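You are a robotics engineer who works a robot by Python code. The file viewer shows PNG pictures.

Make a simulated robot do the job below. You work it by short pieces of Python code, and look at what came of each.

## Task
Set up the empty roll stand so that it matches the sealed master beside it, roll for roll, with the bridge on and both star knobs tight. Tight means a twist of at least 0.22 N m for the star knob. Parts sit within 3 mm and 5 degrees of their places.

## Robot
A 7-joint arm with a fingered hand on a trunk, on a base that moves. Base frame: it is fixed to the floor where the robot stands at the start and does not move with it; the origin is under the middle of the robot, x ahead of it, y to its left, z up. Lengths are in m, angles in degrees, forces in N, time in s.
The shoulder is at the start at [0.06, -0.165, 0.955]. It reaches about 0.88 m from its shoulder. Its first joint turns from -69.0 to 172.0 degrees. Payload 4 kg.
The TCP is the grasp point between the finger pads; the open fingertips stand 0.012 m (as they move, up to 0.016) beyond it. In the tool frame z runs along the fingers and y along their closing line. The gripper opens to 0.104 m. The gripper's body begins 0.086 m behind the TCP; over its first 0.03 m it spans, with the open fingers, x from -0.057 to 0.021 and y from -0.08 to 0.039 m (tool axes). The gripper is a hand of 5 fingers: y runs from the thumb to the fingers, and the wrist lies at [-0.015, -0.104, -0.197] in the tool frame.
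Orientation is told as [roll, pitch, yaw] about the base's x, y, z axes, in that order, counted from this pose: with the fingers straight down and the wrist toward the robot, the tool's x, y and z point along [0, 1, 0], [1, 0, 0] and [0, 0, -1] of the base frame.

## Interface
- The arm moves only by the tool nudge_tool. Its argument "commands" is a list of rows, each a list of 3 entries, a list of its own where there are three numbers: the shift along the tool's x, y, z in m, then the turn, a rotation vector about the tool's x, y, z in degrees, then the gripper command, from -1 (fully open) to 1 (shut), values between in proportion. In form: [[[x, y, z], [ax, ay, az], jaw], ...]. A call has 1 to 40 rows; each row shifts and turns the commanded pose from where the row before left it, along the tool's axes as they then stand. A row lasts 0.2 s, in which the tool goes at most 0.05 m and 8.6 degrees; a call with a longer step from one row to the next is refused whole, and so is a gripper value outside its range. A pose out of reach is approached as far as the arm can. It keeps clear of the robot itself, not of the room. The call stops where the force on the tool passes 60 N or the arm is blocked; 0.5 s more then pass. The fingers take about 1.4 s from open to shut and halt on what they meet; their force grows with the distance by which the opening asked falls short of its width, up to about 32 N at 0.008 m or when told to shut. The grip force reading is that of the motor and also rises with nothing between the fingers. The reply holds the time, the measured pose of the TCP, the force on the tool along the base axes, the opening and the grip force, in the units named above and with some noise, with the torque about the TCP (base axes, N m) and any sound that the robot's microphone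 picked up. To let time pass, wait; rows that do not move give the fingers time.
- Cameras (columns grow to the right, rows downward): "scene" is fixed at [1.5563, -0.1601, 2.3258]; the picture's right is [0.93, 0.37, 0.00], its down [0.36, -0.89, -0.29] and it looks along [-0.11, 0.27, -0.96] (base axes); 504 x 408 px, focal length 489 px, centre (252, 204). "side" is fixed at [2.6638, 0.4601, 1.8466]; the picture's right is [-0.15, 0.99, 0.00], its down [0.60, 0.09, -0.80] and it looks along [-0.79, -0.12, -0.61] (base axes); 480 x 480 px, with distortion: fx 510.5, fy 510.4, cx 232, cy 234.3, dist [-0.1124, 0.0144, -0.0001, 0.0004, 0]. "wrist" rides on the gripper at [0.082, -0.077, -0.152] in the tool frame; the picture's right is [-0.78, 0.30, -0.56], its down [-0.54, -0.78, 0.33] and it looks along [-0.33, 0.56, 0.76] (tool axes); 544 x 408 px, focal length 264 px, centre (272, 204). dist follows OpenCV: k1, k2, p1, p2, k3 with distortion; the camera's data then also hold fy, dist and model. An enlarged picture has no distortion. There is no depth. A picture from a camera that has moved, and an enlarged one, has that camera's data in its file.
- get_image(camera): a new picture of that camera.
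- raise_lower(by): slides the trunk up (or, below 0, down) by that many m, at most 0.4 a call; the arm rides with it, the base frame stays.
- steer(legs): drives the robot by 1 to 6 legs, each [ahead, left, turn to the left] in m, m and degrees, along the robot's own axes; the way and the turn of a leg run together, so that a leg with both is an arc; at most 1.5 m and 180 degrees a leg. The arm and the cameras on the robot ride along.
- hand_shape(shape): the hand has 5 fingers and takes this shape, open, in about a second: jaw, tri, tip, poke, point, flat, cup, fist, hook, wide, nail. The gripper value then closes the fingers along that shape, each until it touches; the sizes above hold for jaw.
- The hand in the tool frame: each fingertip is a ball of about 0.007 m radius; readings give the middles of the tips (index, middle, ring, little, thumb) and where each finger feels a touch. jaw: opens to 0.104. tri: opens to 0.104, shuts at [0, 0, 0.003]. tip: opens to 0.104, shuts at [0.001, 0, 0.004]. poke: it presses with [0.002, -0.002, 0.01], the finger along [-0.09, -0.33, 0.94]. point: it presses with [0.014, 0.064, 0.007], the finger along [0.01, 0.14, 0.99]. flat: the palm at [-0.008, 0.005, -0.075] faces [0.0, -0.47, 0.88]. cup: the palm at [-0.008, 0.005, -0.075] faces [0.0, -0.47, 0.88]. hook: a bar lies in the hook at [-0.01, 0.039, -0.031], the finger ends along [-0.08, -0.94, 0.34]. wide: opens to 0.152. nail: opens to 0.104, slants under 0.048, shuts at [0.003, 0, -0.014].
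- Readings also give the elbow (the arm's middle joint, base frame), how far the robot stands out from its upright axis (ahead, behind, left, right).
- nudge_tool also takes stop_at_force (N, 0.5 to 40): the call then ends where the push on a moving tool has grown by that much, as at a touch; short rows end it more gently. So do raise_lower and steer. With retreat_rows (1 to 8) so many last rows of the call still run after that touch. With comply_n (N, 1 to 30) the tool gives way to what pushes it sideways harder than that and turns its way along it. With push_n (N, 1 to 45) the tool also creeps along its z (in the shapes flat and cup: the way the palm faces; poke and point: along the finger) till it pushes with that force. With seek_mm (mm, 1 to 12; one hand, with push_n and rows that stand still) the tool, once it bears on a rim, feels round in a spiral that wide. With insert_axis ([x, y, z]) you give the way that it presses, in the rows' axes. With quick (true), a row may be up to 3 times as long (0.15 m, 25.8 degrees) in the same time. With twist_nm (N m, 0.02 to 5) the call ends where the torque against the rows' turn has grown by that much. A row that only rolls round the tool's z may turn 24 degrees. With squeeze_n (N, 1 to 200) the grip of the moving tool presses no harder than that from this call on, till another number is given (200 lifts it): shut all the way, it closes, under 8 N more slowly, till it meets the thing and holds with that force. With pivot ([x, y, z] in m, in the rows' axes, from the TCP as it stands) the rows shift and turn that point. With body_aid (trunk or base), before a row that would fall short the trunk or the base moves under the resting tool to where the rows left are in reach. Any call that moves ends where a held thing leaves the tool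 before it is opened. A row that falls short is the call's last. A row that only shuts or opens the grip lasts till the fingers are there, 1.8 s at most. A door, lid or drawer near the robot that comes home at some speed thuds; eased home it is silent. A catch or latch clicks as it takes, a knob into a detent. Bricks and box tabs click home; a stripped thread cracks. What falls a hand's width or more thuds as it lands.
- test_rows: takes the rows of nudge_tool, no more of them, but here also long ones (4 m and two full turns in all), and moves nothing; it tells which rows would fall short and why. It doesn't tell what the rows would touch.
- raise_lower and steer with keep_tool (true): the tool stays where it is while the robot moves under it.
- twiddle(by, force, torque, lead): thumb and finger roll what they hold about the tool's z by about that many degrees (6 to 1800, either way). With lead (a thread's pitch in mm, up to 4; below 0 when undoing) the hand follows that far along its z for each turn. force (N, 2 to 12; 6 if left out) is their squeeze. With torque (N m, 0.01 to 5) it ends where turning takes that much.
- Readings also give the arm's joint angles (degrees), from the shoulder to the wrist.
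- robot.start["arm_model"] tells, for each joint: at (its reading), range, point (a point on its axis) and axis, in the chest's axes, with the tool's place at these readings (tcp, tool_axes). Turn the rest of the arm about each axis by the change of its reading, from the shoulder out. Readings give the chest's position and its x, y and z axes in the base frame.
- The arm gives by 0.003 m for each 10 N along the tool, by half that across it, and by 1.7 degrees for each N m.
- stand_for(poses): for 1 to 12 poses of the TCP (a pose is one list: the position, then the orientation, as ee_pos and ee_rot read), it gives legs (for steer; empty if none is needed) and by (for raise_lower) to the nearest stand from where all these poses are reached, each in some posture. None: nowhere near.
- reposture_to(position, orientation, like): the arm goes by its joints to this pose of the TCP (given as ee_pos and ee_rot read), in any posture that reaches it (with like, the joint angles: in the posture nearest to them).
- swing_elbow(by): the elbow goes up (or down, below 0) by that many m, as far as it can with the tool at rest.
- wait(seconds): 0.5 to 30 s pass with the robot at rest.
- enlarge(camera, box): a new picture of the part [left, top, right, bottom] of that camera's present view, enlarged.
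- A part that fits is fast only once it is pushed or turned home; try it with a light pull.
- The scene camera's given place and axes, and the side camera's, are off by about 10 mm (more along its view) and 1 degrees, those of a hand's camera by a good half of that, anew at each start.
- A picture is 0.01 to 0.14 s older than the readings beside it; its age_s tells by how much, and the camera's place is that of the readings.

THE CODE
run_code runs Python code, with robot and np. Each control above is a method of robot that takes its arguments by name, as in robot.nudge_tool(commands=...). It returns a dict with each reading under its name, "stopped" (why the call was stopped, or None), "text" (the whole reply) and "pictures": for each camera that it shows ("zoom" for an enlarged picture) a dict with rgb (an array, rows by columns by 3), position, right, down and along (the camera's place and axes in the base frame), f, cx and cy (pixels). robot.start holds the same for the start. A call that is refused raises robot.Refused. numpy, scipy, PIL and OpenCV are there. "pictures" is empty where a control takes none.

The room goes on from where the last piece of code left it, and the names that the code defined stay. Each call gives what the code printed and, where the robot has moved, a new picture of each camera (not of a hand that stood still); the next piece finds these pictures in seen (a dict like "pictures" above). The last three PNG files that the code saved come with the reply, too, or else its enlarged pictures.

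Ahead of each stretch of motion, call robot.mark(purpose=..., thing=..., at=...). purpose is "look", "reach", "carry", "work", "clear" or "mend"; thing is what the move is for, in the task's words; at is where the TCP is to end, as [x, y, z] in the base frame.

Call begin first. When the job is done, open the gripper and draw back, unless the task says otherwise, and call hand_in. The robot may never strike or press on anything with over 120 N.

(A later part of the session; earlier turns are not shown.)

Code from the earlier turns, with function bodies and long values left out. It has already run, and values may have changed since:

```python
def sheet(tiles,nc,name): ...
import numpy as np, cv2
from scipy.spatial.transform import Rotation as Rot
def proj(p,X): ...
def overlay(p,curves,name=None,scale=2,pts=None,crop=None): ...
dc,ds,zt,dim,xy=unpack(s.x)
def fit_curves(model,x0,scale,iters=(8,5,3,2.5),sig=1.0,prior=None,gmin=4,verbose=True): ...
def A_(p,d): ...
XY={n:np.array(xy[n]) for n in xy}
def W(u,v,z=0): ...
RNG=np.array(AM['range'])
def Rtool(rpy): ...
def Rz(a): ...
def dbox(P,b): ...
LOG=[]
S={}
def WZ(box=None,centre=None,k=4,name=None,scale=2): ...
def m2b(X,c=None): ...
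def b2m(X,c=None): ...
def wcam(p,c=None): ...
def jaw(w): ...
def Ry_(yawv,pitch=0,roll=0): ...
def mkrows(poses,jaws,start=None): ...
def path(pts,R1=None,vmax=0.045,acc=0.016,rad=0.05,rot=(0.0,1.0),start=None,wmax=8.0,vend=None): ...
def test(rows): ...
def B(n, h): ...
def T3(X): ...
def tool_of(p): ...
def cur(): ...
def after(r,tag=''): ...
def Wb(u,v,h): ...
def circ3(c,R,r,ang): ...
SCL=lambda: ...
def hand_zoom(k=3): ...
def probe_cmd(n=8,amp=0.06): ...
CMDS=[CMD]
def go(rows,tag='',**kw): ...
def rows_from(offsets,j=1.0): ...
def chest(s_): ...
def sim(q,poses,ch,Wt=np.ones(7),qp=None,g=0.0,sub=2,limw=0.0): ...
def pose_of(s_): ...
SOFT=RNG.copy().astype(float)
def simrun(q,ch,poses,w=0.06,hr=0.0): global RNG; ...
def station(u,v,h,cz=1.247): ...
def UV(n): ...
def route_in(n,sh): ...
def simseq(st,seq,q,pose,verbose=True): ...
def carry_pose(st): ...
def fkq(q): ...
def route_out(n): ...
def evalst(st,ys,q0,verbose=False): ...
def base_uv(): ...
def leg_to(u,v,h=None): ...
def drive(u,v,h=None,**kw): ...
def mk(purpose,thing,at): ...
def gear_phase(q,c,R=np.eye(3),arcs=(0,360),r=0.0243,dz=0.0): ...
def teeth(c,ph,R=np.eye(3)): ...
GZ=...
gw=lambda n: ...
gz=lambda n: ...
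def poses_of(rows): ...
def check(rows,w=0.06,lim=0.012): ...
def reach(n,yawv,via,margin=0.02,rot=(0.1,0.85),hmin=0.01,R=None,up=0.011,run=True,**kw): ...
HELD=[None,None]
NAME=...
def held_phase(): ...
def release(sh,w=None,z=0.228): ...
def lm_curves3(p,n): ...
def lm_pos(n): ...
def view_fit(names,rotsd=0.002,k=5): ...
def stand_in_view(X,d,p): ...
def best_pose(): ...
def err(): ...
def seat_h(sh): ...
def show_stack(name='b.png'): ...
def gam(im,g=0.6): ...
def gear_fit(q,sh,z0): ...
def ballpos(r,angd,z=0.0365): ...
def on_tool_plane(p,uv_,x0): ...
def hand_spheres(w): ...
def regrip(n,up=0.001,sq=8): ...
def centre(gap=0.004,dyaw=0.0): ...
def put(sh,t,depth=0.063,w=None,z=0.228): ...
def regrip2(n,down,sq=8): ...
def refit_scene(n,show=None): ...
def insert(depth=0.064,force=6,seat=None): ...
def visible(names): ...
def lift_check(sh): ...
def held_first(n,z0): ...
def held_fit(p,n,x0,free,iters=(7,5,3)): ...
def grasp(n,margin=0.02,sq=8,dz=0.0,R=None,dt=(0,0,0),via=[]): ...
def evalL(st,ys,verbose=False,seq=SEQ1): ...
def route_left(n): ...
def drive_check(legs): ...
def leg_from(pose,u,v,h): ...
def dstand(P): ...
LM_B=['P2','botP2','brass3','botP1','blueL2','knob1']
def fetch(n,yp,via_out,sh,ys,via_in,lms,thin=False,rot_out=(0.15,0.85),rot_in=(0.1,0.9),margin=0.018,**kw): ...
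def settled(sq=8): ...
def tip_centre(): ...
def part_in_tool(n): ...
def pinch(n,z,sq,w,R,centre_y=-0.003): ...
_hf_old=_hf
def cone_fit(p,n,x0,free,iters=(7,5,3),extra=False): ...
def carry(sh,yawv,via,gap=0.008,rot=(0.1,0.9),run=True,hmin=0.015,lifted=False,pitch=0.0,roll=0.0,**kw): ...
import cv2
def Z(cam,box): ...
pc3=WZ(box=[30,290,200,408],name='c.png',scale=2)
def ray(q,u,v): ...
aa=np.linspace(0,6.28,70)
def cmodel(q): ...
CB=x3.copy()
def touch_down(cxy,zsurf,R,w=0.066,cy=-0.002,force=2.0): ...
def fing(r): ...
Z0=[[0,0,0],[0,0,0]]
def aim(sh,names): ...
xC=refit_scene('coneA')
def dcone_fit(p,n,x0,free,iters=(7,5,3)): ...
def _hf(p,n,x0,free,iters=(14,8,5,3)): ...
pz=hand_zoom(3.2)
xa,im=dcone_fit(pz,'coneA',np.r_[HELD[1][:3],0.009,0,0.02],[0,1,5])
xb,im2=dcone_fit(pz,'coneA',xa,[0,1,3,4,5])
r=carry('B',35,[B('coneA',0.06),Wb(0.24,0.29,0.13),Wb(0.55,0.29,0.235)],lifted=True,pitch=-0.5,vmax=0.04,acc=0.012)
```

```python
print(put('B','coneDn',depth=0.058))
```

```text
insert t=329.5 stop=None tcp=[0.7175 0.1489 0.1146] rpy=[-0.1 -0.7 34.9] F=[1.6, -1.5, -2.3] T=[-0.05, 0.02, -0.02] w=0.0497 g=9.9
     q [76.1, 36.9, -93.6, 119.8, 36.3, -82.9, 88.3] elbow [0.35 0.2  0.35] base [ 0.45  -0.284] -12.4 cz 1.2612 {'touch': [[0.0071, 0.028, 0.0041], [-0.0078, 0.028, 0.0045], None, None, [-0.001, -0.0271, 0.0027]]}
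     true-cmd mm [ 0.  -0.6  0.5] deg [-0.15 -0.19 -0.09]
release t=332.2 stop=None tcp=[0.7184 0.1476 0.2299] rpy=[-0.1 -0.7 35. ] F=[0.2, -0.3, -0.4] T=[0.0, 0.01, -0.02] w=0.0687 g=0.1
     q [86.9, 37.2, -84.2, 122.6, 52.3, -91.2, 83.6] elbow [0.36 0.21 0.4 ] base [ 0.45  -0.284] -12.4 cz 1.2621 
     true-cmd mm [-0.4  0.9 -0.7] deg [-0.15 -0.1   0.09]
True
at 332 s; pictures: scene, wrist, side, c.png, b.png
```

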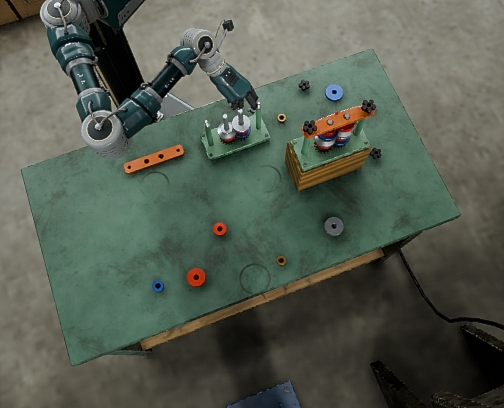

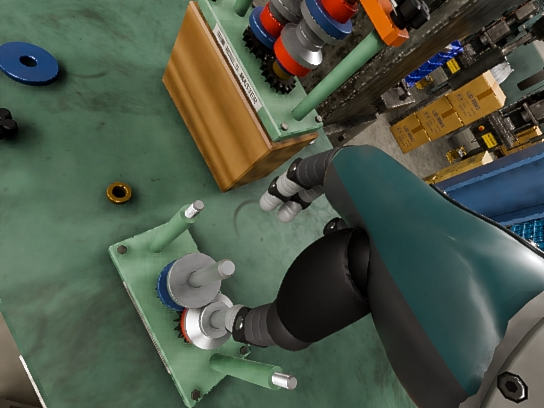

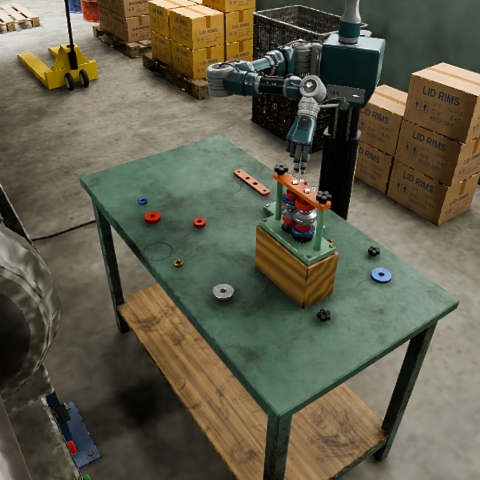

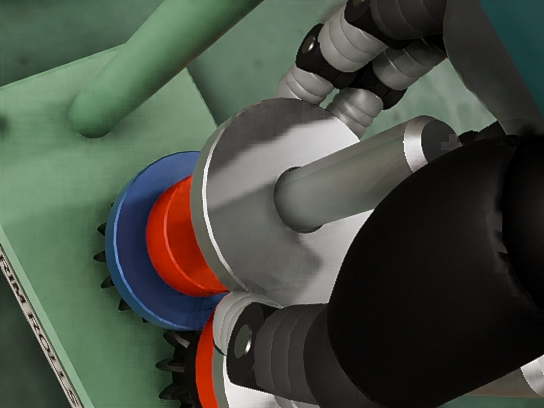

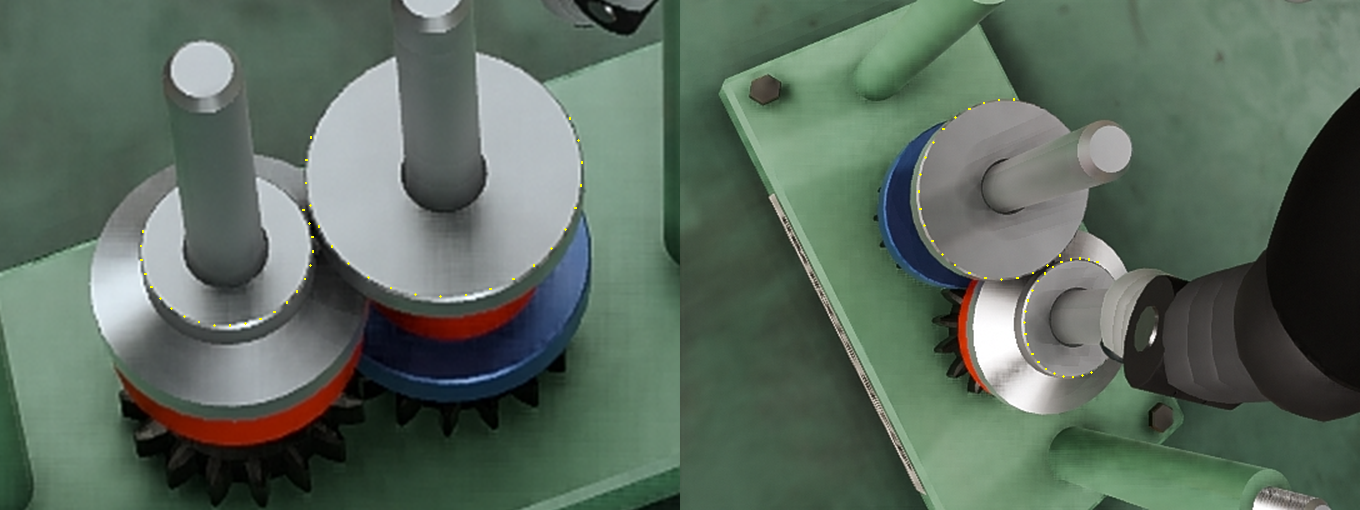

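```python
print(robot.start['chest position'],robot.start['trunk travel left (down, up)'],robot.start['stands out']); print(RNG,SOFT)
t_,R_,pts,axs=fkq(np.array(S['joint angles'])); print(pts.round(3),t_); print(np.linalg.norm(pts[3]-pts[1]),np.linalg.norm(pts[5]-pts[3]))
bx,by,bh=S['robot x, y, heading']
def RA(p): return (np.array(p)-[bx,by,0])@Rz(bh)
def AR(p): return np.array(p)@Rz(bh).T+[bx,by,0]
q3=wcam(pc3)
for nm,(u,v),z in [('btn red',(447,783),0.29),('btn red',(447,783),0.27),('collar',(443,778),0.26),('screw',(450,678),0.253),('screw2',(337,738),0.253),('deck edge',(620,662),0.253),('deck edge',(930,758),0.253),('rim',(630,618),0.235),('rim',(940,712),0.235),('rim',(400,622),0.235),('rim',(230,750),0.235),('deck c',(1000,812),0.253)]:
    d=ray(q3,u/2,v/2); print(nm,RA(q3['position']+d*(z-q3['position'][2])/d[2]).round(3))
ims=[Z('scene',[60,0,230,138]),Z('side',[280,0,420,140]),Z('side',[280,110,420,250])]
sheet([i.resize((480,480)) if j else i.resize((480,389)) for j,i in enumerate(ims)][::-1],3,'a.png')
c,Rc=CMDS[0]
for yaw in (45,60,75,90,105,120,135,150,180):
    R=Rtool([0,0,bh+yaw]); ps=path([Wb(0.70,-0.05,0.24),CB+[0,0,0.75],CB+[0,0,0.30]],R,start=CMDS[0],rad=0.1,rot=(0.05,0.7)); rows=mkrows(ps,[0]*len(ps),start=CMDS[0])
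    print(yaw,end=' '); test(rows[:40])
```

```text
[0.0018, -0.003, 0.9555] [-0.45, 0.46] [0.519, 0.24, 0.24, 0.493]
[[ -66.  170.]
 [ -23.  147.]
 [-147.  147.]
 [   2.  144.]
 [-164.  164.]
 [-115.  115.]
 [-172.  172.]] [[ -59.   163. ]
 [ -16.   140. ]
 [-140.   140. ]
 [   4.   138. ]
 [-157.   157. ]
 [-107.5  107.5]
 [-165.   165. ]]
[[ 0.059 -0.092  0.   ]
 [ 0.059 -0.162  0.001]
 [ 0.14  -0.224 -0.004]
 [ 0.341 -0.352 -0.012]
 [ 0.37  -0.252 -0.004]
 [ 0.387 -0.036  0.013]
 [ 0.421 -0.036 -0.03 ]] [ 0.4952 -0.0226 -0.1824]
0.3405724273549589 0.3206927128239145
btn red [0.133 0.117 0.29 ]
btn red [0.13  0.114 0.27 ]
collar [0.13  0.114 0.26 ]
screw [0.161 0.131 0.253]
screw2 [0.132 0.16  0.253]
deck edge [0.183 0.068 0.253]
deck edge [ 0.182 -0.088  0.253]
rim [0.198 0.07  0.235]
rim [ 0.199 -0.09   0.235]
rim [0.172 0.16  0.235]
rim [0.117 0.193 0.235]
deck c [ 0.17  -0.133  0.253]
45 21 rows: would fall short: row 7, 8, 9 (row 7: joint 4 at its end (1 is at the shoulder); short by 0.017 m and 2.0 degrees; another posture of the arm reaches the last pose; with body_aid the robot looks for a place from which the rows are in reach)
60 21 rows: would fall short: row 7, 8, 9 (row 7: joint 4 at its end (1 is at the shoulder); short by 0.029 m and 4.0 degrees; another posture of the arm reaches the last pose; with body_aid the robot looks for a place from which the rows are in reach)
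75 21 rows: would fall short: row 7, 8, 9 (row 7: joint 4 at its end (1 is at the shoulder); short by 0.035 m and 6.0 degrees; another posture of the arm reaches the last pose; with body_aid the robot looks for a place from which the rows are in reach)
90 22 rows: would fall short: row 7, 8, 9, 10 (row 7: joint 4 at its end (1 is at the shoulder); short by 0.031 m and 6.0 degrees; another posture of the arm reaches the last pose; with body_aid the robot looks for a place from which the rows are in reach)
105 23 rows: would fall short: row 7, 8, 9, 10 (row 7: joint 4 at its end (1 is at the shoulder); short by 0.022 m and 5.0 degrees; another posture of the arm reaches the last pose; with body_aid the robot looks for a place from which the rows are in reach)
120 25 rows: would fall short: row 7, 8, 9, 10 (row 7: joint 4 at its end (1 is at the shoulder); short by 0.006 m and 1.0 degrees; another posture of the arm reaches the last pose; with body_aid the robot looks for a place from which the rows are in reach)
135 27 rows: would fall short: row 8, 9, 10 (row 8: joint 4 at its end (1 is at the shoulder); short by 0.014 m and 4.0 degrees; another posture of the arm reaches the last pose; with body_aid the robot looks for a place from which the rows are in reach)
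150 28 rows: would fall short: row 9, 10 (row 9: joint 4 at its end (1 is at the shoulder); short by 0.024 m and 8.0 degrees; another posture of the arm reaches the last pose; with body_aid the robot looks for a place from which the rows are in reach)
180 32 rows: would fall short: row 11, 12, 13, 14, 15, 16, 17, 18, 19, 20, 21, 22, 23, 24, 25, 26, 27, 28, 29, 30, 31, 32 (row 11: the arm would meet the robot's body; short by 0.006 m and 2.0 degrees; another posture of the arm reaches the last pose; with body_aid the robot looks for a place from which the rows are in reach)
at 332 s; pictures: scene, wrist, side, a.png
```

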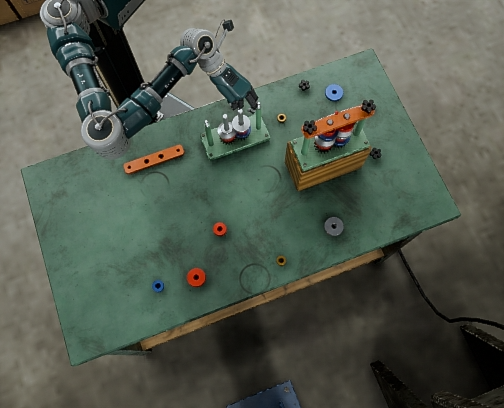

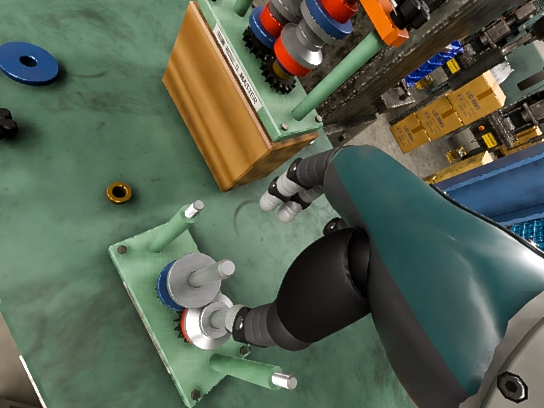

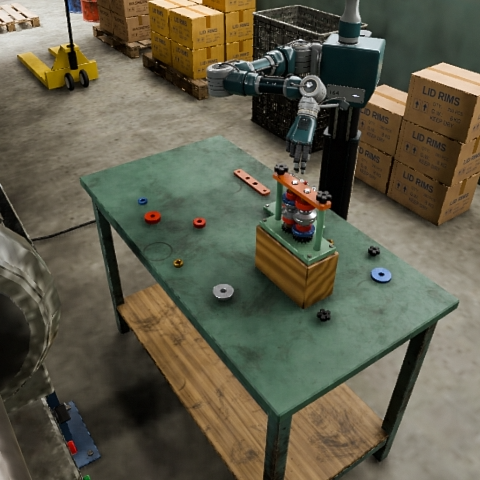

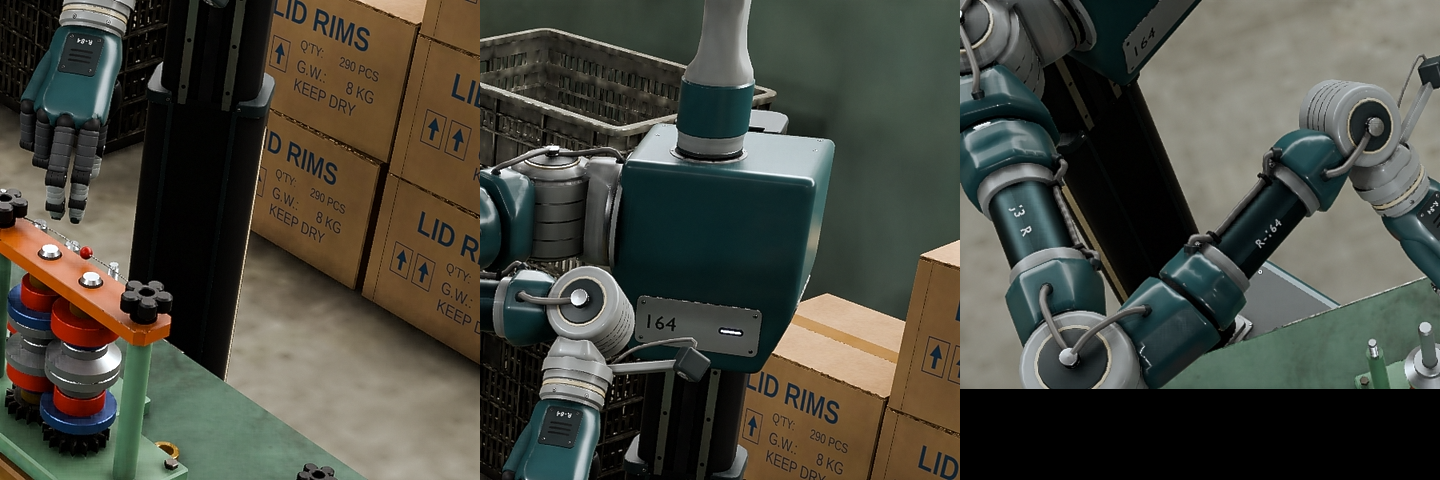

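```python
R=Rtool([0,0,bh+100]); ps=path([Wb(0.80,-0.05,0.24),AR([0.27,0.17,0.85]),CB+[0,0,0.30]],R,start=CMDS[0],rad=0.1,rot=(0.05,0.7)); rows=mkrows(ps,[0]*len(ps),start=CMDS[0])
print(robot.test_rows(commands=rows)['text'])
def ik_all(p,R,ch,n=150,seed=0):
    rg=np.random.default_rng(seed); c,Rc=ch; pl=Rc.T@(p-c); Rl=Rc.T@R; out=[]
    for i in range(n):
        q=rg.uniform(SOFT[:,0],SOFT[:,1])
        for it in range(40):
            t,Rq,pts,axs=fkq(q); e=np.r_[pl-t,0.3*cv2.Rodrigues(Rl@Rq.T)[0].ravel()]
            if np.linalg.norm(e)<1e-4: break
            J=np.vstack([np.cross(axs,t-pts).T,0.3*axs.T]); dq=J.T@np.linalg.solve(J@J.T+1e-4*np.eye(6),e); dq*=min(1,0.5/np.abs(dq).max()); q=np.clip(q+np.degrees(dq),SOFT[:,0],SOFT[:,1])
        else: continue
        out.append((q,pts@Rc.T+c))
    return out
def arm_pts(pts):
    s=np.linspace(0,1,10)[:,None]; return np.vstack([pts[1]+(pts[3]-pts[1])*s,pts[3]+(pts[5]-pts[3])*s]),np.r_[np.linspace(0.06,0.065,10),np.linspace(0.065,0.05,10)]
c0,Rc0=chest(S)
for yaw in (75,100,120):
    print('yaw',yaw)
    sol=ik_all(CB+[0,0,0.25],Rtool([0,0,bh+yaw]),(c0,Rc0),n=80); L=[]
    for q_,pts in sol:
        P,rad=arm_pts(pts); Pt=T3(P); el=RA(pts[3]); cl=(-Pt[:,1]-rad)[Pt[:,2]-rad-0.27<0].min(); L.append((round(np.degrees(np.arctan2(el[1]+0.08,el[0]-0.13))),q_.round(0),el.round(2),round(cl,3)))
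    last=None
    for l in sorted(L,key=lambda l:(l[1][5]>0,l[0])):
        if last is None or abs(l[0]-last)>9: print('   ',l); last=l[0]
```

```text
every row is in reach
fingertips at the last pose, as now bent (base frame): [[0.982, 0.706, 0.569], [0.999, 0.705, 0.569], [1.013, 0.656, 0.629], [1.024, 0.655, 0.635], [0.987, 0.622, 0.57]]
yaw 75
    (-157, array([-17.,  -3., -28.,  66.,  35., -32., -77.]), array([-0.02, -0.14,  0.93]), np.float64(0.086))
    (-121, array([ -4.,  11., -60.,  66.,  30., -21., -39.]), array([ 0.05, -0.21,  0.93]), np.float64(0.053))
    (-95, array([  9.,  15., -85.,  66.,   9., -15.,   5.]), array([ 0.12, -0.24,  0.93]), np.float64(-0.015))
    (-69, array([  23.,   13., -110.,   66.,  -20.,  -17.,   57.]), array([ 0.19, -0.23,  0.95]), np.float64(-0.068))
    (-56, array([  29.,   10., -122.,   66.,  -29.,  -20.,   78.]), array([ 0.22, -0.21,  0.96]), np.float64(-0.084))
    (-46, array([  33.,    7., -132.,   66.,  -33.,  -23.,   92.]), array([ 0.24, -0.19,  0.97]), np.float64(-0.092))
    (-173, array([ -20.,  -10.,  -15.,   66., -147.,   37.,   90.]), array([-0.03, -0.1 ,  0.94]), np.float64(0.086))
    (-130, array([  -8.,    8.,  -51.,   66., -147.,   23.,  129.]), array([ 0.03, -0.2 ,  0.92]), np.float64(0.076))
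    (-37, array([  37.,    3., -140.,   66.,  145.,   26.,  -77.]), array([ 0.26, -0.17,  0.98]), np.float64(-0.094))
yaw 100
    (-148, array([ -9.,  -2., -32.,  61.,  40., -47., -95.]), array([ 0.02, -0.15,  0.92]), np.float64(0.051))
    (-100, array([  6.,  11., -69.,  61.,  57., -31., -73.]), array([ 0.11, -0.21,  0.93]), np.float64(0.007))
    (-53, array([  30.,   10., -116.,   61.,   63.,   -8.,  -35.]), array([ 0.22, -0.21,  0.96]), np.float64(-0.087))
    (-43, array([  35.,    7., -127.,   61.,   30.,   -3.,    8.]), array([ 0.25, -0.19,  0.98]), np.float64(-0.097))
    (-147, array([  -9.,   -1.,  -33.,   61., -140.,   47.,   86.]), array([ 0.03, -0.15,  0.92]), np.float64(0.051))
    (-109, array([   2.,    9.,  -61.,   61., -126.,   35.,  103.]), array([ 0.09, -0.2 ,  0.92]), np.float64(0.029))
    (-99, array([   6.,   11.,  -70.,   61., -123.,   31.,  108.]), array([ 0.11, -0.21,  0.93]), np.float64(0.005))
    (-75, array([  19.,   13.,  -94.,   61., -115.,   19.,  122.]), array([ 0.17, -0.22,  0.94]), np.float64(-0.051))
    (-52, array([  31.,    9., -118.,   61., -118.,    7.,  148.]), array([ 0.23, -0.2 ,  0.97]), np.float64(-0.089))
    (-42, array([  35.,    6., -128.,   61., -156.,    3., -165.]), array([ 0.25, -0.19,  0.98]), np.float64(-0.098))
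    (176, array([ -14.,  -16.,   -6.,   61., -156.,   56.,   68.]), array([ 0.  , -0.07,  0.94]), np.float64(0.051))
yaw 120
    (-144, array([  -4.,   -4.,  -33.,   55.,   38.,  -59., -108.]), array([ 0.06, -0.13,  0.92]), np.float64(0.034))
    (-127, array([  -1.,   -0.,  -43.,   55.,   45.,  -55., -103.]), array([ 0.08, -0.15,  0.92]), np.float64(0.034))
    (-96, array([  8.,   6., -65.,  55.,  60., -46., -95.]), array([ 0.12, -0.18,  0.93]), np.float64(0.012))
    (-75, array([ 16.,   8., -83.,  55.,  73., -38., -89.]), array([ 0.16, -0.2 ,  0.94]), np.float64(-0.029))
    (-52, array([  28.,    7., -108.,   55.,   94.,  -25.,  -86.]), array([ 0.22, -0.19,  0.96]), np.float64(-0.073))
    (-178, array([  -8.,  -13.,  -14.,   55., -157.,   64.,   61.]), array([ 0.04, -0.08,  0.93]), np.float64(0.034))
    (-123, array([   0.,    1.,  -46.,   55., -133.,   54.,   78.]), array([ 0.08, -0.16,  0.92]), np.float64(0.034))
    (-98, array([   7.,    6.,  -64.,   55., -121.,   47.,   85.]), array([ 0.12, -0.18,  0.93]), np.float64(0.016))
    (-79, array([  15.,    8.,  -79.,   55., -110.,   39.,   90.]), array([ 0.15, -0.2 ,  0.93]), np.float64(-0.022))
    (-68, array([  20.,    9.,  -90.,   55., -102.,   34.,   92.]), array([ 0.18, -0.2 ,  0.94]), np.float64(-0.044))
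    (-57, array([  25.,    8., -102.,   55.,  -92.,   28.,   94.]), array([ 0.2 , -0.2 ,  0.95]), np.float64(-0.064))
    (-42, array([  33.,    5., -119.,   55.,  -74.,   20.,   91.]), array([ 0.24, -0.18,  0.97]), np.float64(-0.085))
at 332 s; pictures: scene, wrist, side
```

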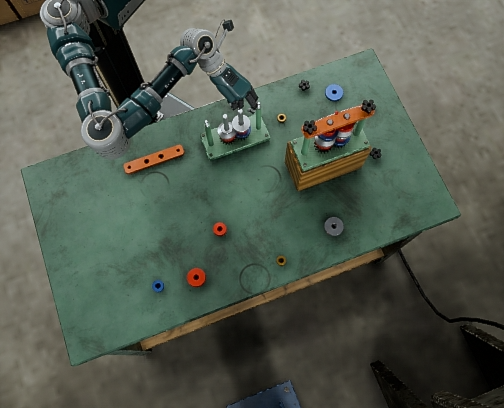

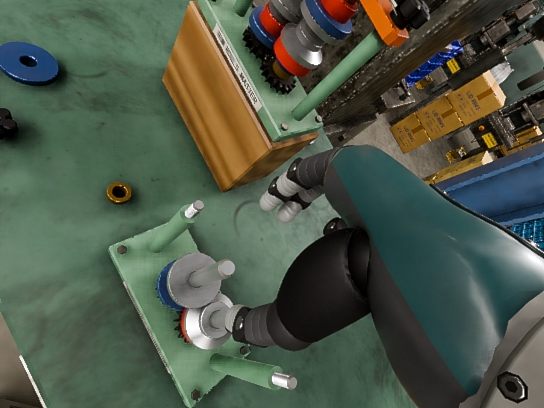

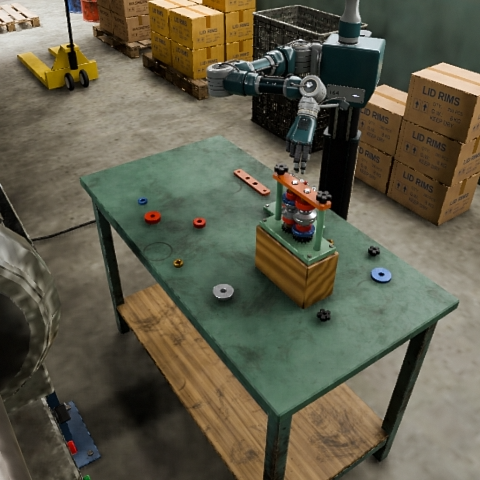

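```python
CR=RA(CB); CR[2]-=0.007
lg=leg_to(0.50,-0.455); print(lg); drive_check([lg])
mk('mend',NAME['coneB'],m2b(W(0.50,-0.455,zt))*[1,1,0]+Rz(bh)@CR)
r=robot.hand_shape(shape='tip'); after(r,'shape')
r=robot.steer(legs=[lg],stop_at_force=30); after(r,'drive'); print([l for l in r['text'].split('\n') if 'sound' in l or 'thud' in l]); CMDS[0]=probe_cmd()
bx,by,bh=S['robot x, y, heading']; CB=AR(CR); print(CB,T3(CB))
```

```text
[-0.10943900108182393, 0.13734755323452885, 0.0]
min clearance master, stand; base centre to table [0.132 0.041 0.326] end [ 0.5   -0.455] -12.4
shape t=333.1 stop=None tcp=[0.7183 0.1477 0.2297] rpy=[-0.1 -0.7 35. ] F=[0.5, 0.0, 0.7] T=[0.02, 0.01, 0.02] w=0.0994 g=0.0
     q [86.9, 37.2, -84.2, 122.6, 52.3, -91.2, 83.6] elbow [0.36 0.21 0.4 ] base [ 0.45  -0.284] -12.4 cz 1.2621 
drive t=337.2 stop=None tcp=[ 0.7671 -0.0226  0.2305] rpy=[-0.2 -0.7 34.8] F=[-0.4, -0.3, -0.5] T=[-0.01, -0.02, 0.01] w=0.0991 g=0.0
     q [86.9, 37.2, -84.2, 122.6, 52.3, -91.2, 83.6] elbow [0.4  0.04 0.4 ] base [ 0.497 -0.45 ] -12.7 cz 1.2615 
[]
cmd-true mm [ 0.8 -0.7 -1.4] deg [-0.05 -0.14  0.05] rms 0.86 8
[0.9124 0.8158 0.2676] [[ 0.6934 -0.3509 -0.5906]]
at 337 s; pictures: scene, wrist, side
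```

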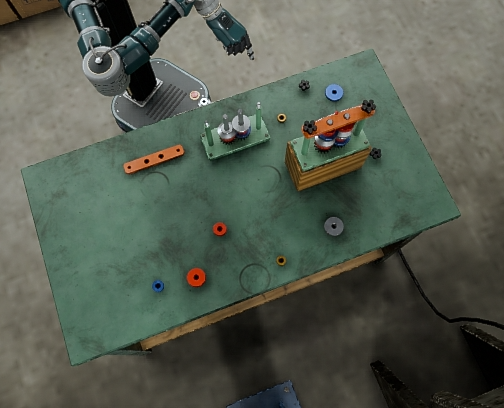

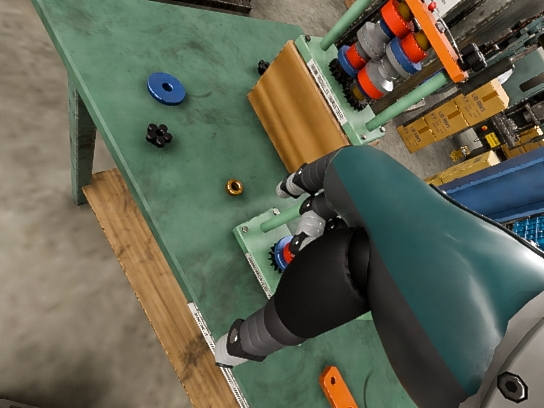

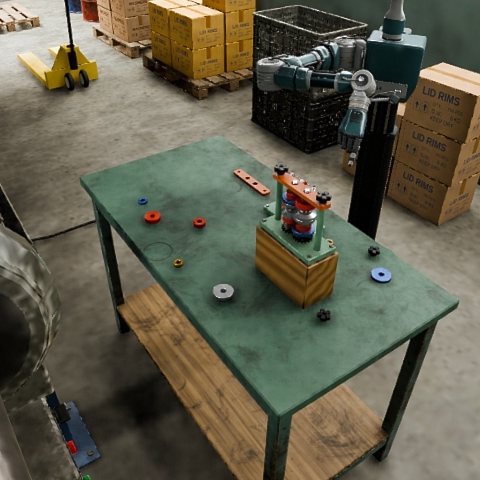

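```python
p=robot.enlarge(camera='scene',box=[105,45,231,147])['pictures']['zoom']; qs=A_(p,dc)
k=SCL(); cur_=[circ3(b2m(CB),np.eye(3),0.018,aa),circ3(b2m(CB-[0,0,0.0145]),np.eye(3),0.029,aa)]
for z in (0.247,):
    for h in (0.06,0.2):
        sq_=np.vstack([np.linspace([a*h,b*h,z],[c_*h,d_*h,z],20) for (a,b),(c_,d_) in [((1,1),(1,-1)),((1,-1),(-1,-1)),((-1,-1),(-1,1)),((-1,1),(1,1))]]); cur_.append(np.array([b2m(x) for x in AR(sq_)]))
overlay(qs,cur_,'a.png',scale=2)
def tabclear(o,poses,w,dz=0):
    HS=hand_spheres(w); m=9
    for (qq,pts,e),(p,R) in zip(o,poses):
        P,rad=arm_pts(pts); P=T3(np.vstack([P,p+HS[:,:3]@R.T])); rad=np.r_[rad,HS[:,3]]
        m=min(m,(dbox(P,(0,1.27,0,0.66,-0.06,0+dz))-rad).min())
    return round(float(m),3)
YP=105; R=Rtool([0,0,bh+YP])@Rot.from_euler('x',0,degrees=True).as_matrix()
ps=path([AR([0.33,0.10,0.93]),AR([0.24,0.11,0.70]),CB+[0,0,0.29]],R,start=CMDS[0],rad=0.12,rot=(0.0,0.75)); rows=mkrows(ps,[jaw(0.05)]*len(ps),start=CMDS[0])
test(rows); o=sim(S['joint angles'],ps,chest(S)); print(tabclear(o,ps,0.06),tabclear(o[-1:],ps[-1:],0.06,0.3))
for qq,pts,e in o[::3]+o[-1:]: print(qq.round(0),T3(pts[3])[0].round(2),RA(pts[5]).round(2),round(e,3))
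```

```text
21 rows: every row is in reach
0.108 0.04
[ 86.  37. -85. 124.  51. -90.  84.] [0.4  0.04 0.4 ] [ 0.38 -0.03  1.27] 0.0
[ 80.  35. -91. 132.  42. -83.  80.] [0.42 0.04 0.37] [ 0.33 -0.02  1.21] 0.0
[  75.   32. -100.  133.   34.  -70.   68.] [0.43 0.03 0.33] [ 0.3  -0.01  1.15] 0.0
[  71.   30. -109.  128.   30.  -52.   52.] [0.44 0.02 0.31] [ 0.29 -0.01  1.08] 0.0
[  70.   23. -122.  116.   31.  -32.   33.] [0.47 0.01 0.3 ] [0.29 0.   1.  ] 0.0
[  63.   12. -134.   97.   31.  -15.   21.] [ 0.52 -0.03  0.25] [0.28 0.01 0.88] 0.0
[  46.    9. -133.   77.   24.   -8.   18.] [ 0.5  -0.09  0.17] [0.24 0.01 0.78] 0.0
[  42.    8. -133.   71.   23.   -5.   18.] [ 0.5  -0.1   0.15] [0.23 0.01 0.75] 0.0
at 337 s; pictures: scene, wrist, side, a.png
```

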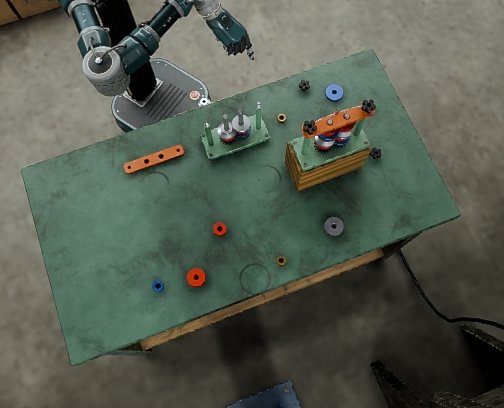

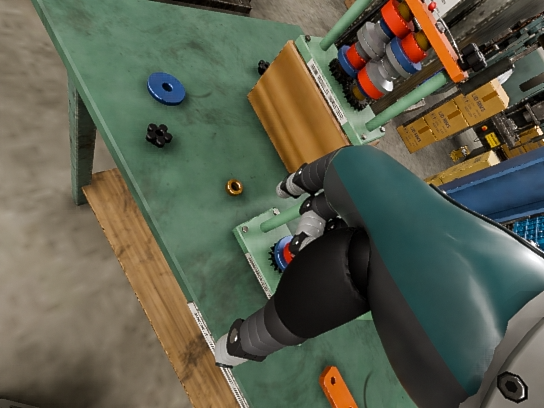

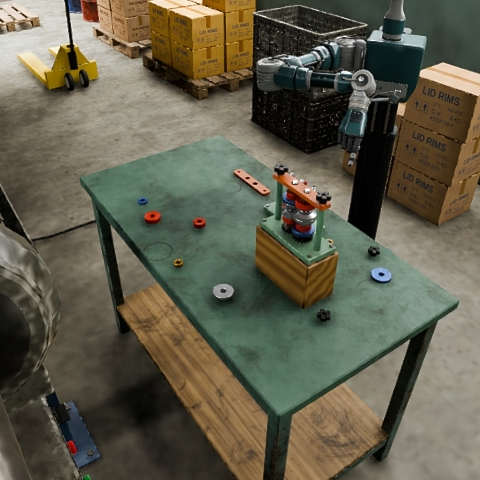

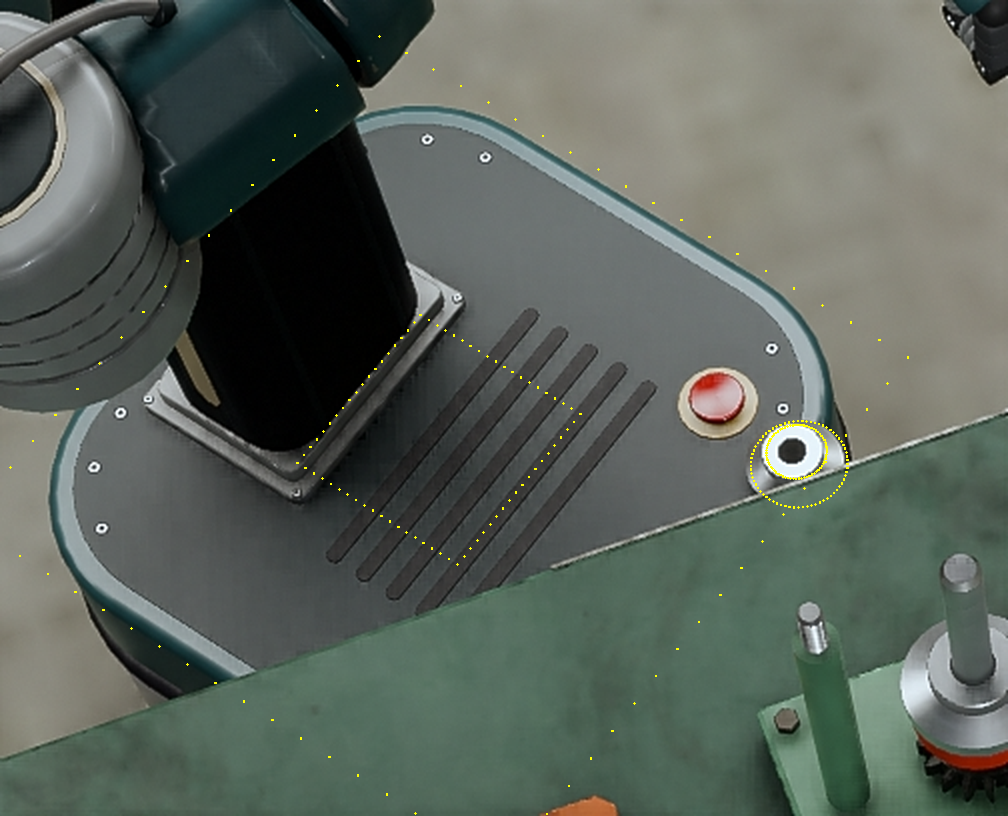

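```python
YP=75; RD=Rtool([0,-1.2,bh+YP])
ps=path([AR([0.36,0.11,0.93]),AR([0.25,0.11,0.70]),CB+[0,0,0.255]],RD,start=CMDS[0],rad=0.12,rot=(0.0,0.75)); rows=mkrows(ps,[jaw(0.048)]*len(ps),start=CMDS[0])
ok=test(rows); o=sim(S['joint angles'],ps,chest(S)); c1,c2=tabclear(o,ps,0.06),tabclear(o[-1:],ps[-1:],0.06,0.3); print(c1,c2,o[-1][0].round(0),T3(o[-1][1][3])[0].round(2))
if ok and c1>0.06:
    mk('mend',NAME['coneB'],CB); r=go(rows,'down',)
    c0,Rc0=chest(S); pts=fkq(S['joint angles'])[2]@Rc0.T+c0; P,rad=arm_pts(pts); print('clear of table edge',(-T3(P)[:,1]-rad).min().round(3))
    qf=wcam(S['full']); pz=WZ(centre=proj(qf,CB)[0],k=6,name='a.png',scale=1.5)
```

```text
19 rows: every row is in reach
0.106 0.096 [  24.   14. -113.   65.  -29.  -16.   69.] [ 0.42 -0.16  0.1 ]
down t=342.3 stop=None tcp=[ 0.6941 -0.3519 -0.3327] rpy=[  0.3  -1.2 110.1] F=[-0.6, 0.0, -0.1] T=[0.01, 0.01, 0.02] w=0.0462 g=0.1
     q [25.3, 14.0, -113.8, 67.5, -26.7, -17.4, 67.8] elbow [ 0.42 -0.16  0.1 ] base [ 0.497 -0.449] -12.7 cz 1.2541 
     true-cmd mm [-0.7  0.8 -0.2] deg [ 0.16  0.21 -0.02]
clear of table edge 0.091
at 342 s; pictures: scene, wrist, side, a.png
```

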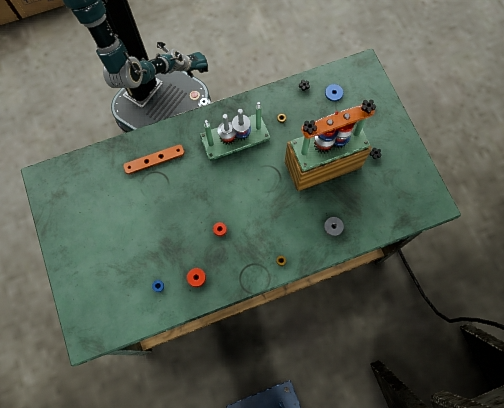

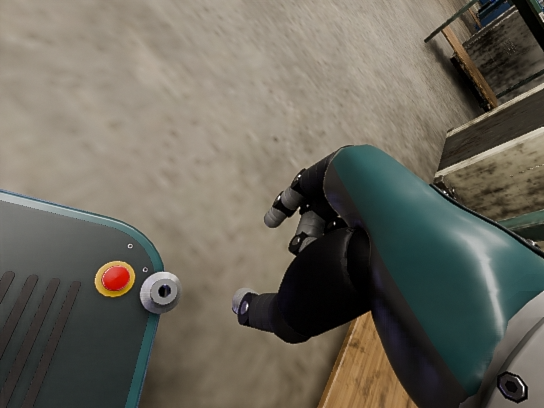

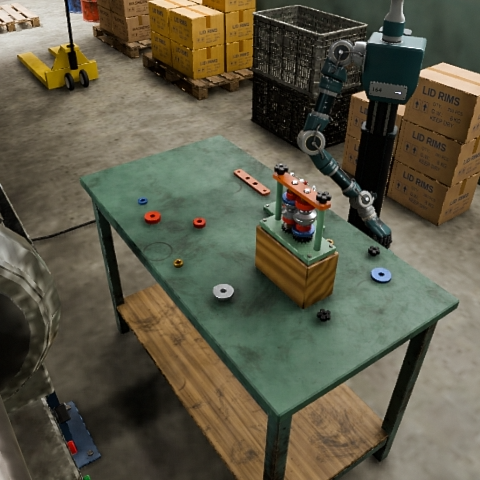

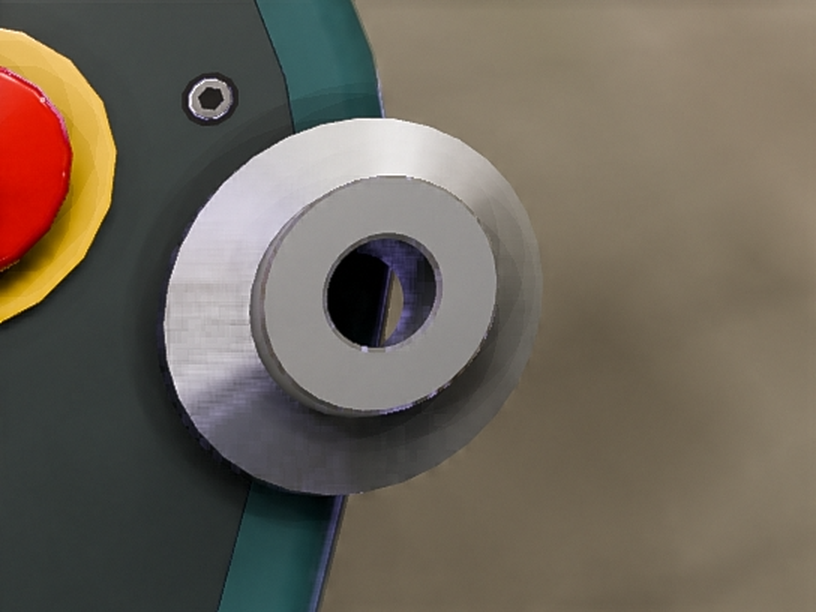

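```python
k=SCL()*1.008; qz=wcam(pz); x3=fit_curves(cmodel(qz),CB,0.001,iters=(25,14,8,4,3)); print(x3,(x3-CB)*1000); overlay(qz,[C for _,C in cmodel(qz)(x3)],'a.png',scale=1.5)
tb=cur()[0]; by_=-(tb[2]-(max(x3[2],CB[2])+0.042)); print(by_)
if abs(x3[2]-CB[2])<0.012:
    r=robot.raise_lower(by=float(by_)); after(r,'trunk'); CMDS[0]=probe_cmd()
    c=cur()[1].T@(x3-cur()[0]); print(c)
    hx,im=cone_fit(WZ(centre=proj(wcam(S['full']),x3)[0],k=3.5),'coneB',np.r_[c,0.021,0,0.008],[0,1],iters=(22,14,8,4))
    pz=WZ(centre=proj(wcam(S['full']),x3)[0],k=3.5); hx,im=cone_fit(pz,'coneB',hx,[0,1,2,3,4],iters=(8,5,3)); im.save('b.png')
```

```text
fit med res 0.34 n 122 / 140
[0.9094 0.8184 0.2646] [-3.0459  2.5956 -2.9926]
-0.21248186070225966
trunk t=345.5 stop=None tcp=[ 0.6941 -0.3512 -0.5466] rpy=[  0.2  -1.2 110. ] F=[0.3, -0.2, -0.1] T=[0.0, -0.01, 0.0] w=0.0462 g=0.1
     q [25.6, 14.2, -114.1, 67.9, -26.6, -17.6, 67.8] elbow [ 0.42 -0.15 -0.12] base [ 0.497 -0.449] -12.7 cz 1.0415 
cmd-true mm [-1.9 -0.3 -1.3] deg [-0.15 -0.02 -0.08] rms 0.89 8
[ 0.0036 -0.0009  0.0465]
fit med res 0.37 n 152 / 155
held coneB top centre mm [ 2.4 -0.2 46.5] tilt [1.2 0. ] size 0.008
fit med res 0.27 n 151 / 155
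held coneB top centre mm [ 2.1  0.1 47.5] tilt [0.8 0.3] size 0.008
at 345 s; pictures: scene, wrist, side, a.png, b.png
```

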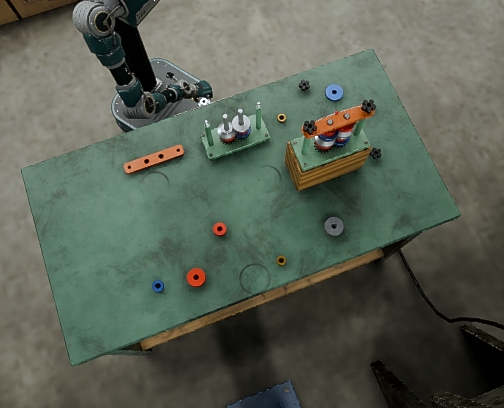

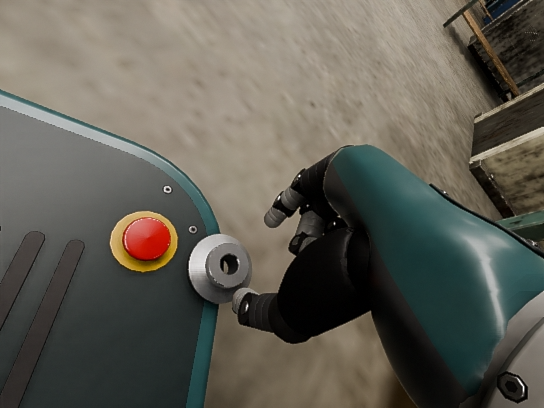

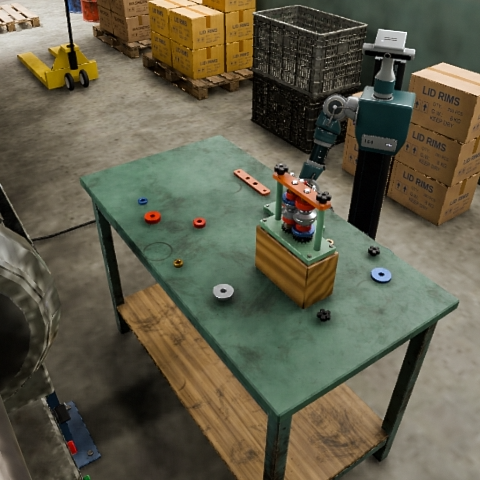

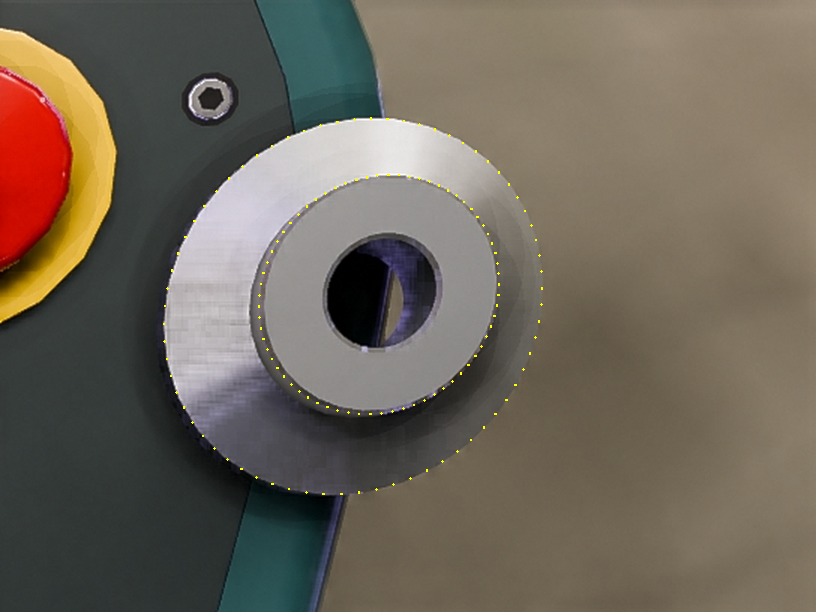

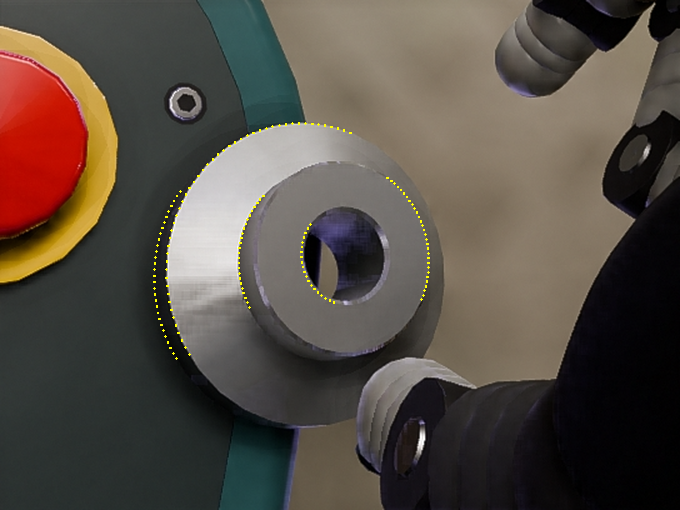

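```python
PT=np.array([-0.0003,-0.0032,-0.0019])
def toolshift(d,j,**kw):
    c,Rc=CMDS[0]; ps=path([c+Rc@np.array(d)],Rc,start=CMDS[0],**kw); return mkrows(ps,[j]*len(ps),start=CMDS[0])
d=hx[:3]-PT; ok=test(toolshift(d+[0,0,0.001],jaw(0.047),vmax=0.008,acc=0.005))
if ok:
    r=go(toolshift(d-[0,0,0.006],jaw(0.047),vmax=0.010,acc=0.005),'down'); fing(r)
    hx,im=cone_fit(hand_zoom(3.5),'coneB',np.r_[PT+[0,0,0.006],hx[3:]],[0,1],iters=(14,8,4))
    hx,im=cone_fit(hand_zoom(3.5),'coneB',hx,[0,1,2,3,4],iters=(7,4,3)); im.save('b.png')
```

```text
8 rows: every row is in reach
down t=347.0 stop=None tcp=[ 0.6969 -0.3555 -0.5917] rpy=[  0.2  -1.1 110.1] F=[-0.3, -0.4, 0.0] T=[-0.02, 0.01, 0.03] w=0.0462 g=0.0
     q [16.3, 9.0, -101.6, 51.3, -38.6, -7.1, 68.4] elbow [ 0.42 -0.21 -0.14] base [ 0.497 -0.449] -12.7 cz 1.0414 
     true-cmd mm [1.  0.4 0.4] deg [0.15 0.03 0.16]
      tips [[-0.3, 31.1, 4.6], [-9.2, -3.8, -47.1], [0.1, -32.0, 2.3]] touch [None, None, None]
fit med res 0.26 n 143 / 155
held coneB top centre mm [-1.1 -2.9  4.1] tilt [0.8 0.3] size 0.008
fit med res 0.41 n 143 / 155
held coneB top centre mm [-0.1 -3.5  1.6] tilt [ 1.2 -2.1] size 0.008
at 347 s; pictures: scene, wrist, side, b.png
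```

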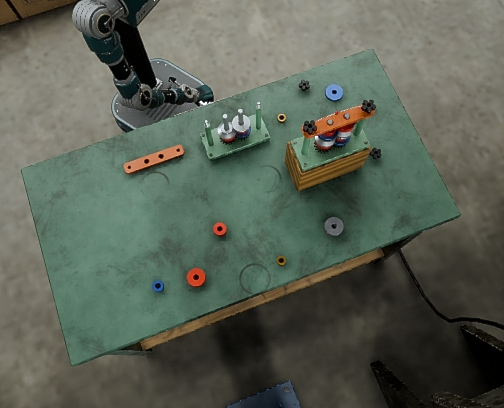

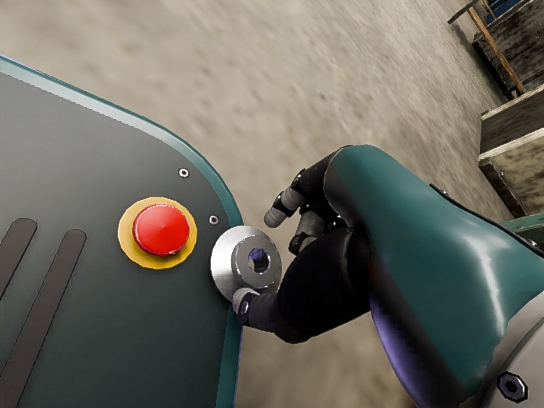

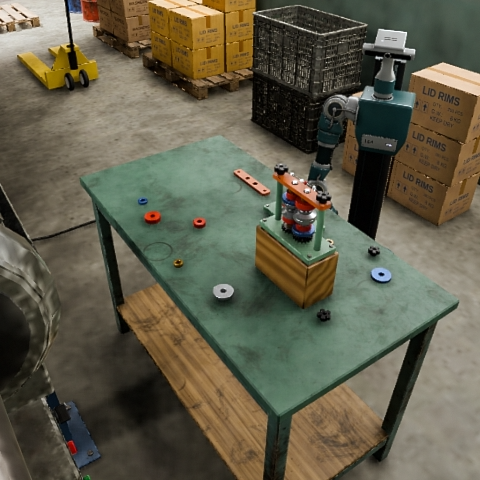

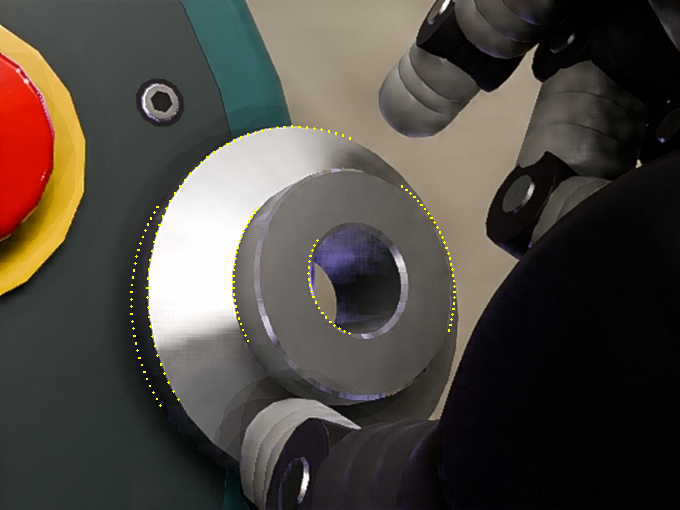

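```python
for i in range(2):
    pz=hand_zoom(3.5)
    for ty in (0.0,0.019):
        xx,im=cone_fit(pz,'coneB',np.r_[-0.0008,-0.003,0.003,0.021,ty,0.008],[0,1,2],iters=(5,3,2.5))
im.save('b.png'); print([ (L['clock'],L['ee_pos']) for L in LOG[-2:]])
```

```text
fit med res 0.37 n 130 / 155
held coneB top centre mm [-0.4 -3.8  1.5] tilt [1.2 0. ] size 0.008
fit med res 0.36 n 144 / 155
held coneB top centre mm [-1.  -3.1  3.6] tilt [1.2 1.1] size 0.008
fit med res 0.31 n 134 / 155
held coneB top centre mm [-0.5 -3.6  2. ] tilt [1.2 0. ] size 0.008
fit med res 0.36 n 144 / 155
held coneB top centre mm [-1.  -3.1  3.6] tilt [1.2 1.1] size 0.008
[(345.5, [0.9115, 0.8154, 0.3101]), (347.0, [0.9111, 0.8215, 0.2672])]
at 347 s; pictures: b.png
```

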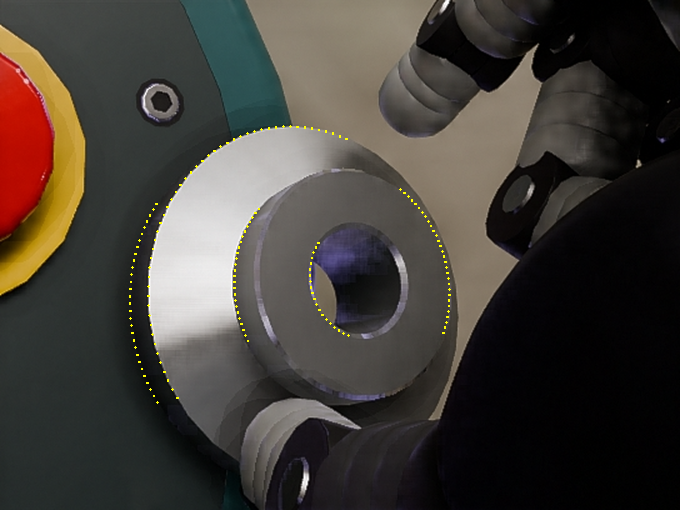

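```python
r=go(toolshift([-0.0004,0.0,0.0050],jaw(0.046),vmax=0.003,acc=0.003)+[Z0+[1.0]]*4,'pinch',squeeze_n=9); fing(r)
x0,im=cone_fit(hand_zoom(3.5),'coneB',np.r_[PT,0.021,0.019,0.008],[0,1],iters=(9,5,3))
x0,im=cone_fit(hand_zoom(3.5),'coneB',x0,[0,1,2],iters=(5,3,2.5)); x5,im2=cone_fit(hand_zoom(3.5),'coneB',x0,[0,1,2,3,4],iters=(4,3)); sheet([im,im2],2,'a.png')
```

```text
pinch t=349.9 stop=None tcp=[ 0.6952 -0.3553 -0.5962] rpy=[  0.2  -1.2 110. ] F=[-0.7, -1.3, -0.6] T=[0.01, 0.01, 0.02] w=0.0313 g=8.7
     q [14.9, 8.5, -98.9, 49.3, -40.7, -5.5, 67.9] elbow [ 0.42 -0.22 -0.14] base [ 0.497 -0.449] -12.7 cz 1.0414 {'mean force': [-0.49, -1.23, 0.01], 'touch': [[0.0011, 0.0159, 0.0051], None, None, None, [0.0002, -0.0196, 0.003]]}
     true-cmd mm [-0.2 -0.5  0.7] deg [ 0.17 -0.01  0.13]
      tips [[0.6, 19.9, 4.4], [-9.5, -2.6, -57.9], [0.0, -24.7, 2.7]] touch [[1.1, 15.9, 5.1], None, [0.2, -19.6, 3.0]]
fit med res 0.4 n 146 / 155
held coneB top centre mm [-0.5 -2.5 -1.9] tilt [1.2 1.1] size 0.008
fit med res 0.35 n 134 / 155
held coneB top centre mm [-0.5 -2.5 -2. ] tilt [1.2 1.1] size 0.008
fit med res 0.29 n 150 / 155
held coneB top centre mm [-0.1 -2.4 -2.4] tilt [ 1.7 -0.7] size 0.008
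at 350 s; pictures: scene, wrist, side, a.png
```

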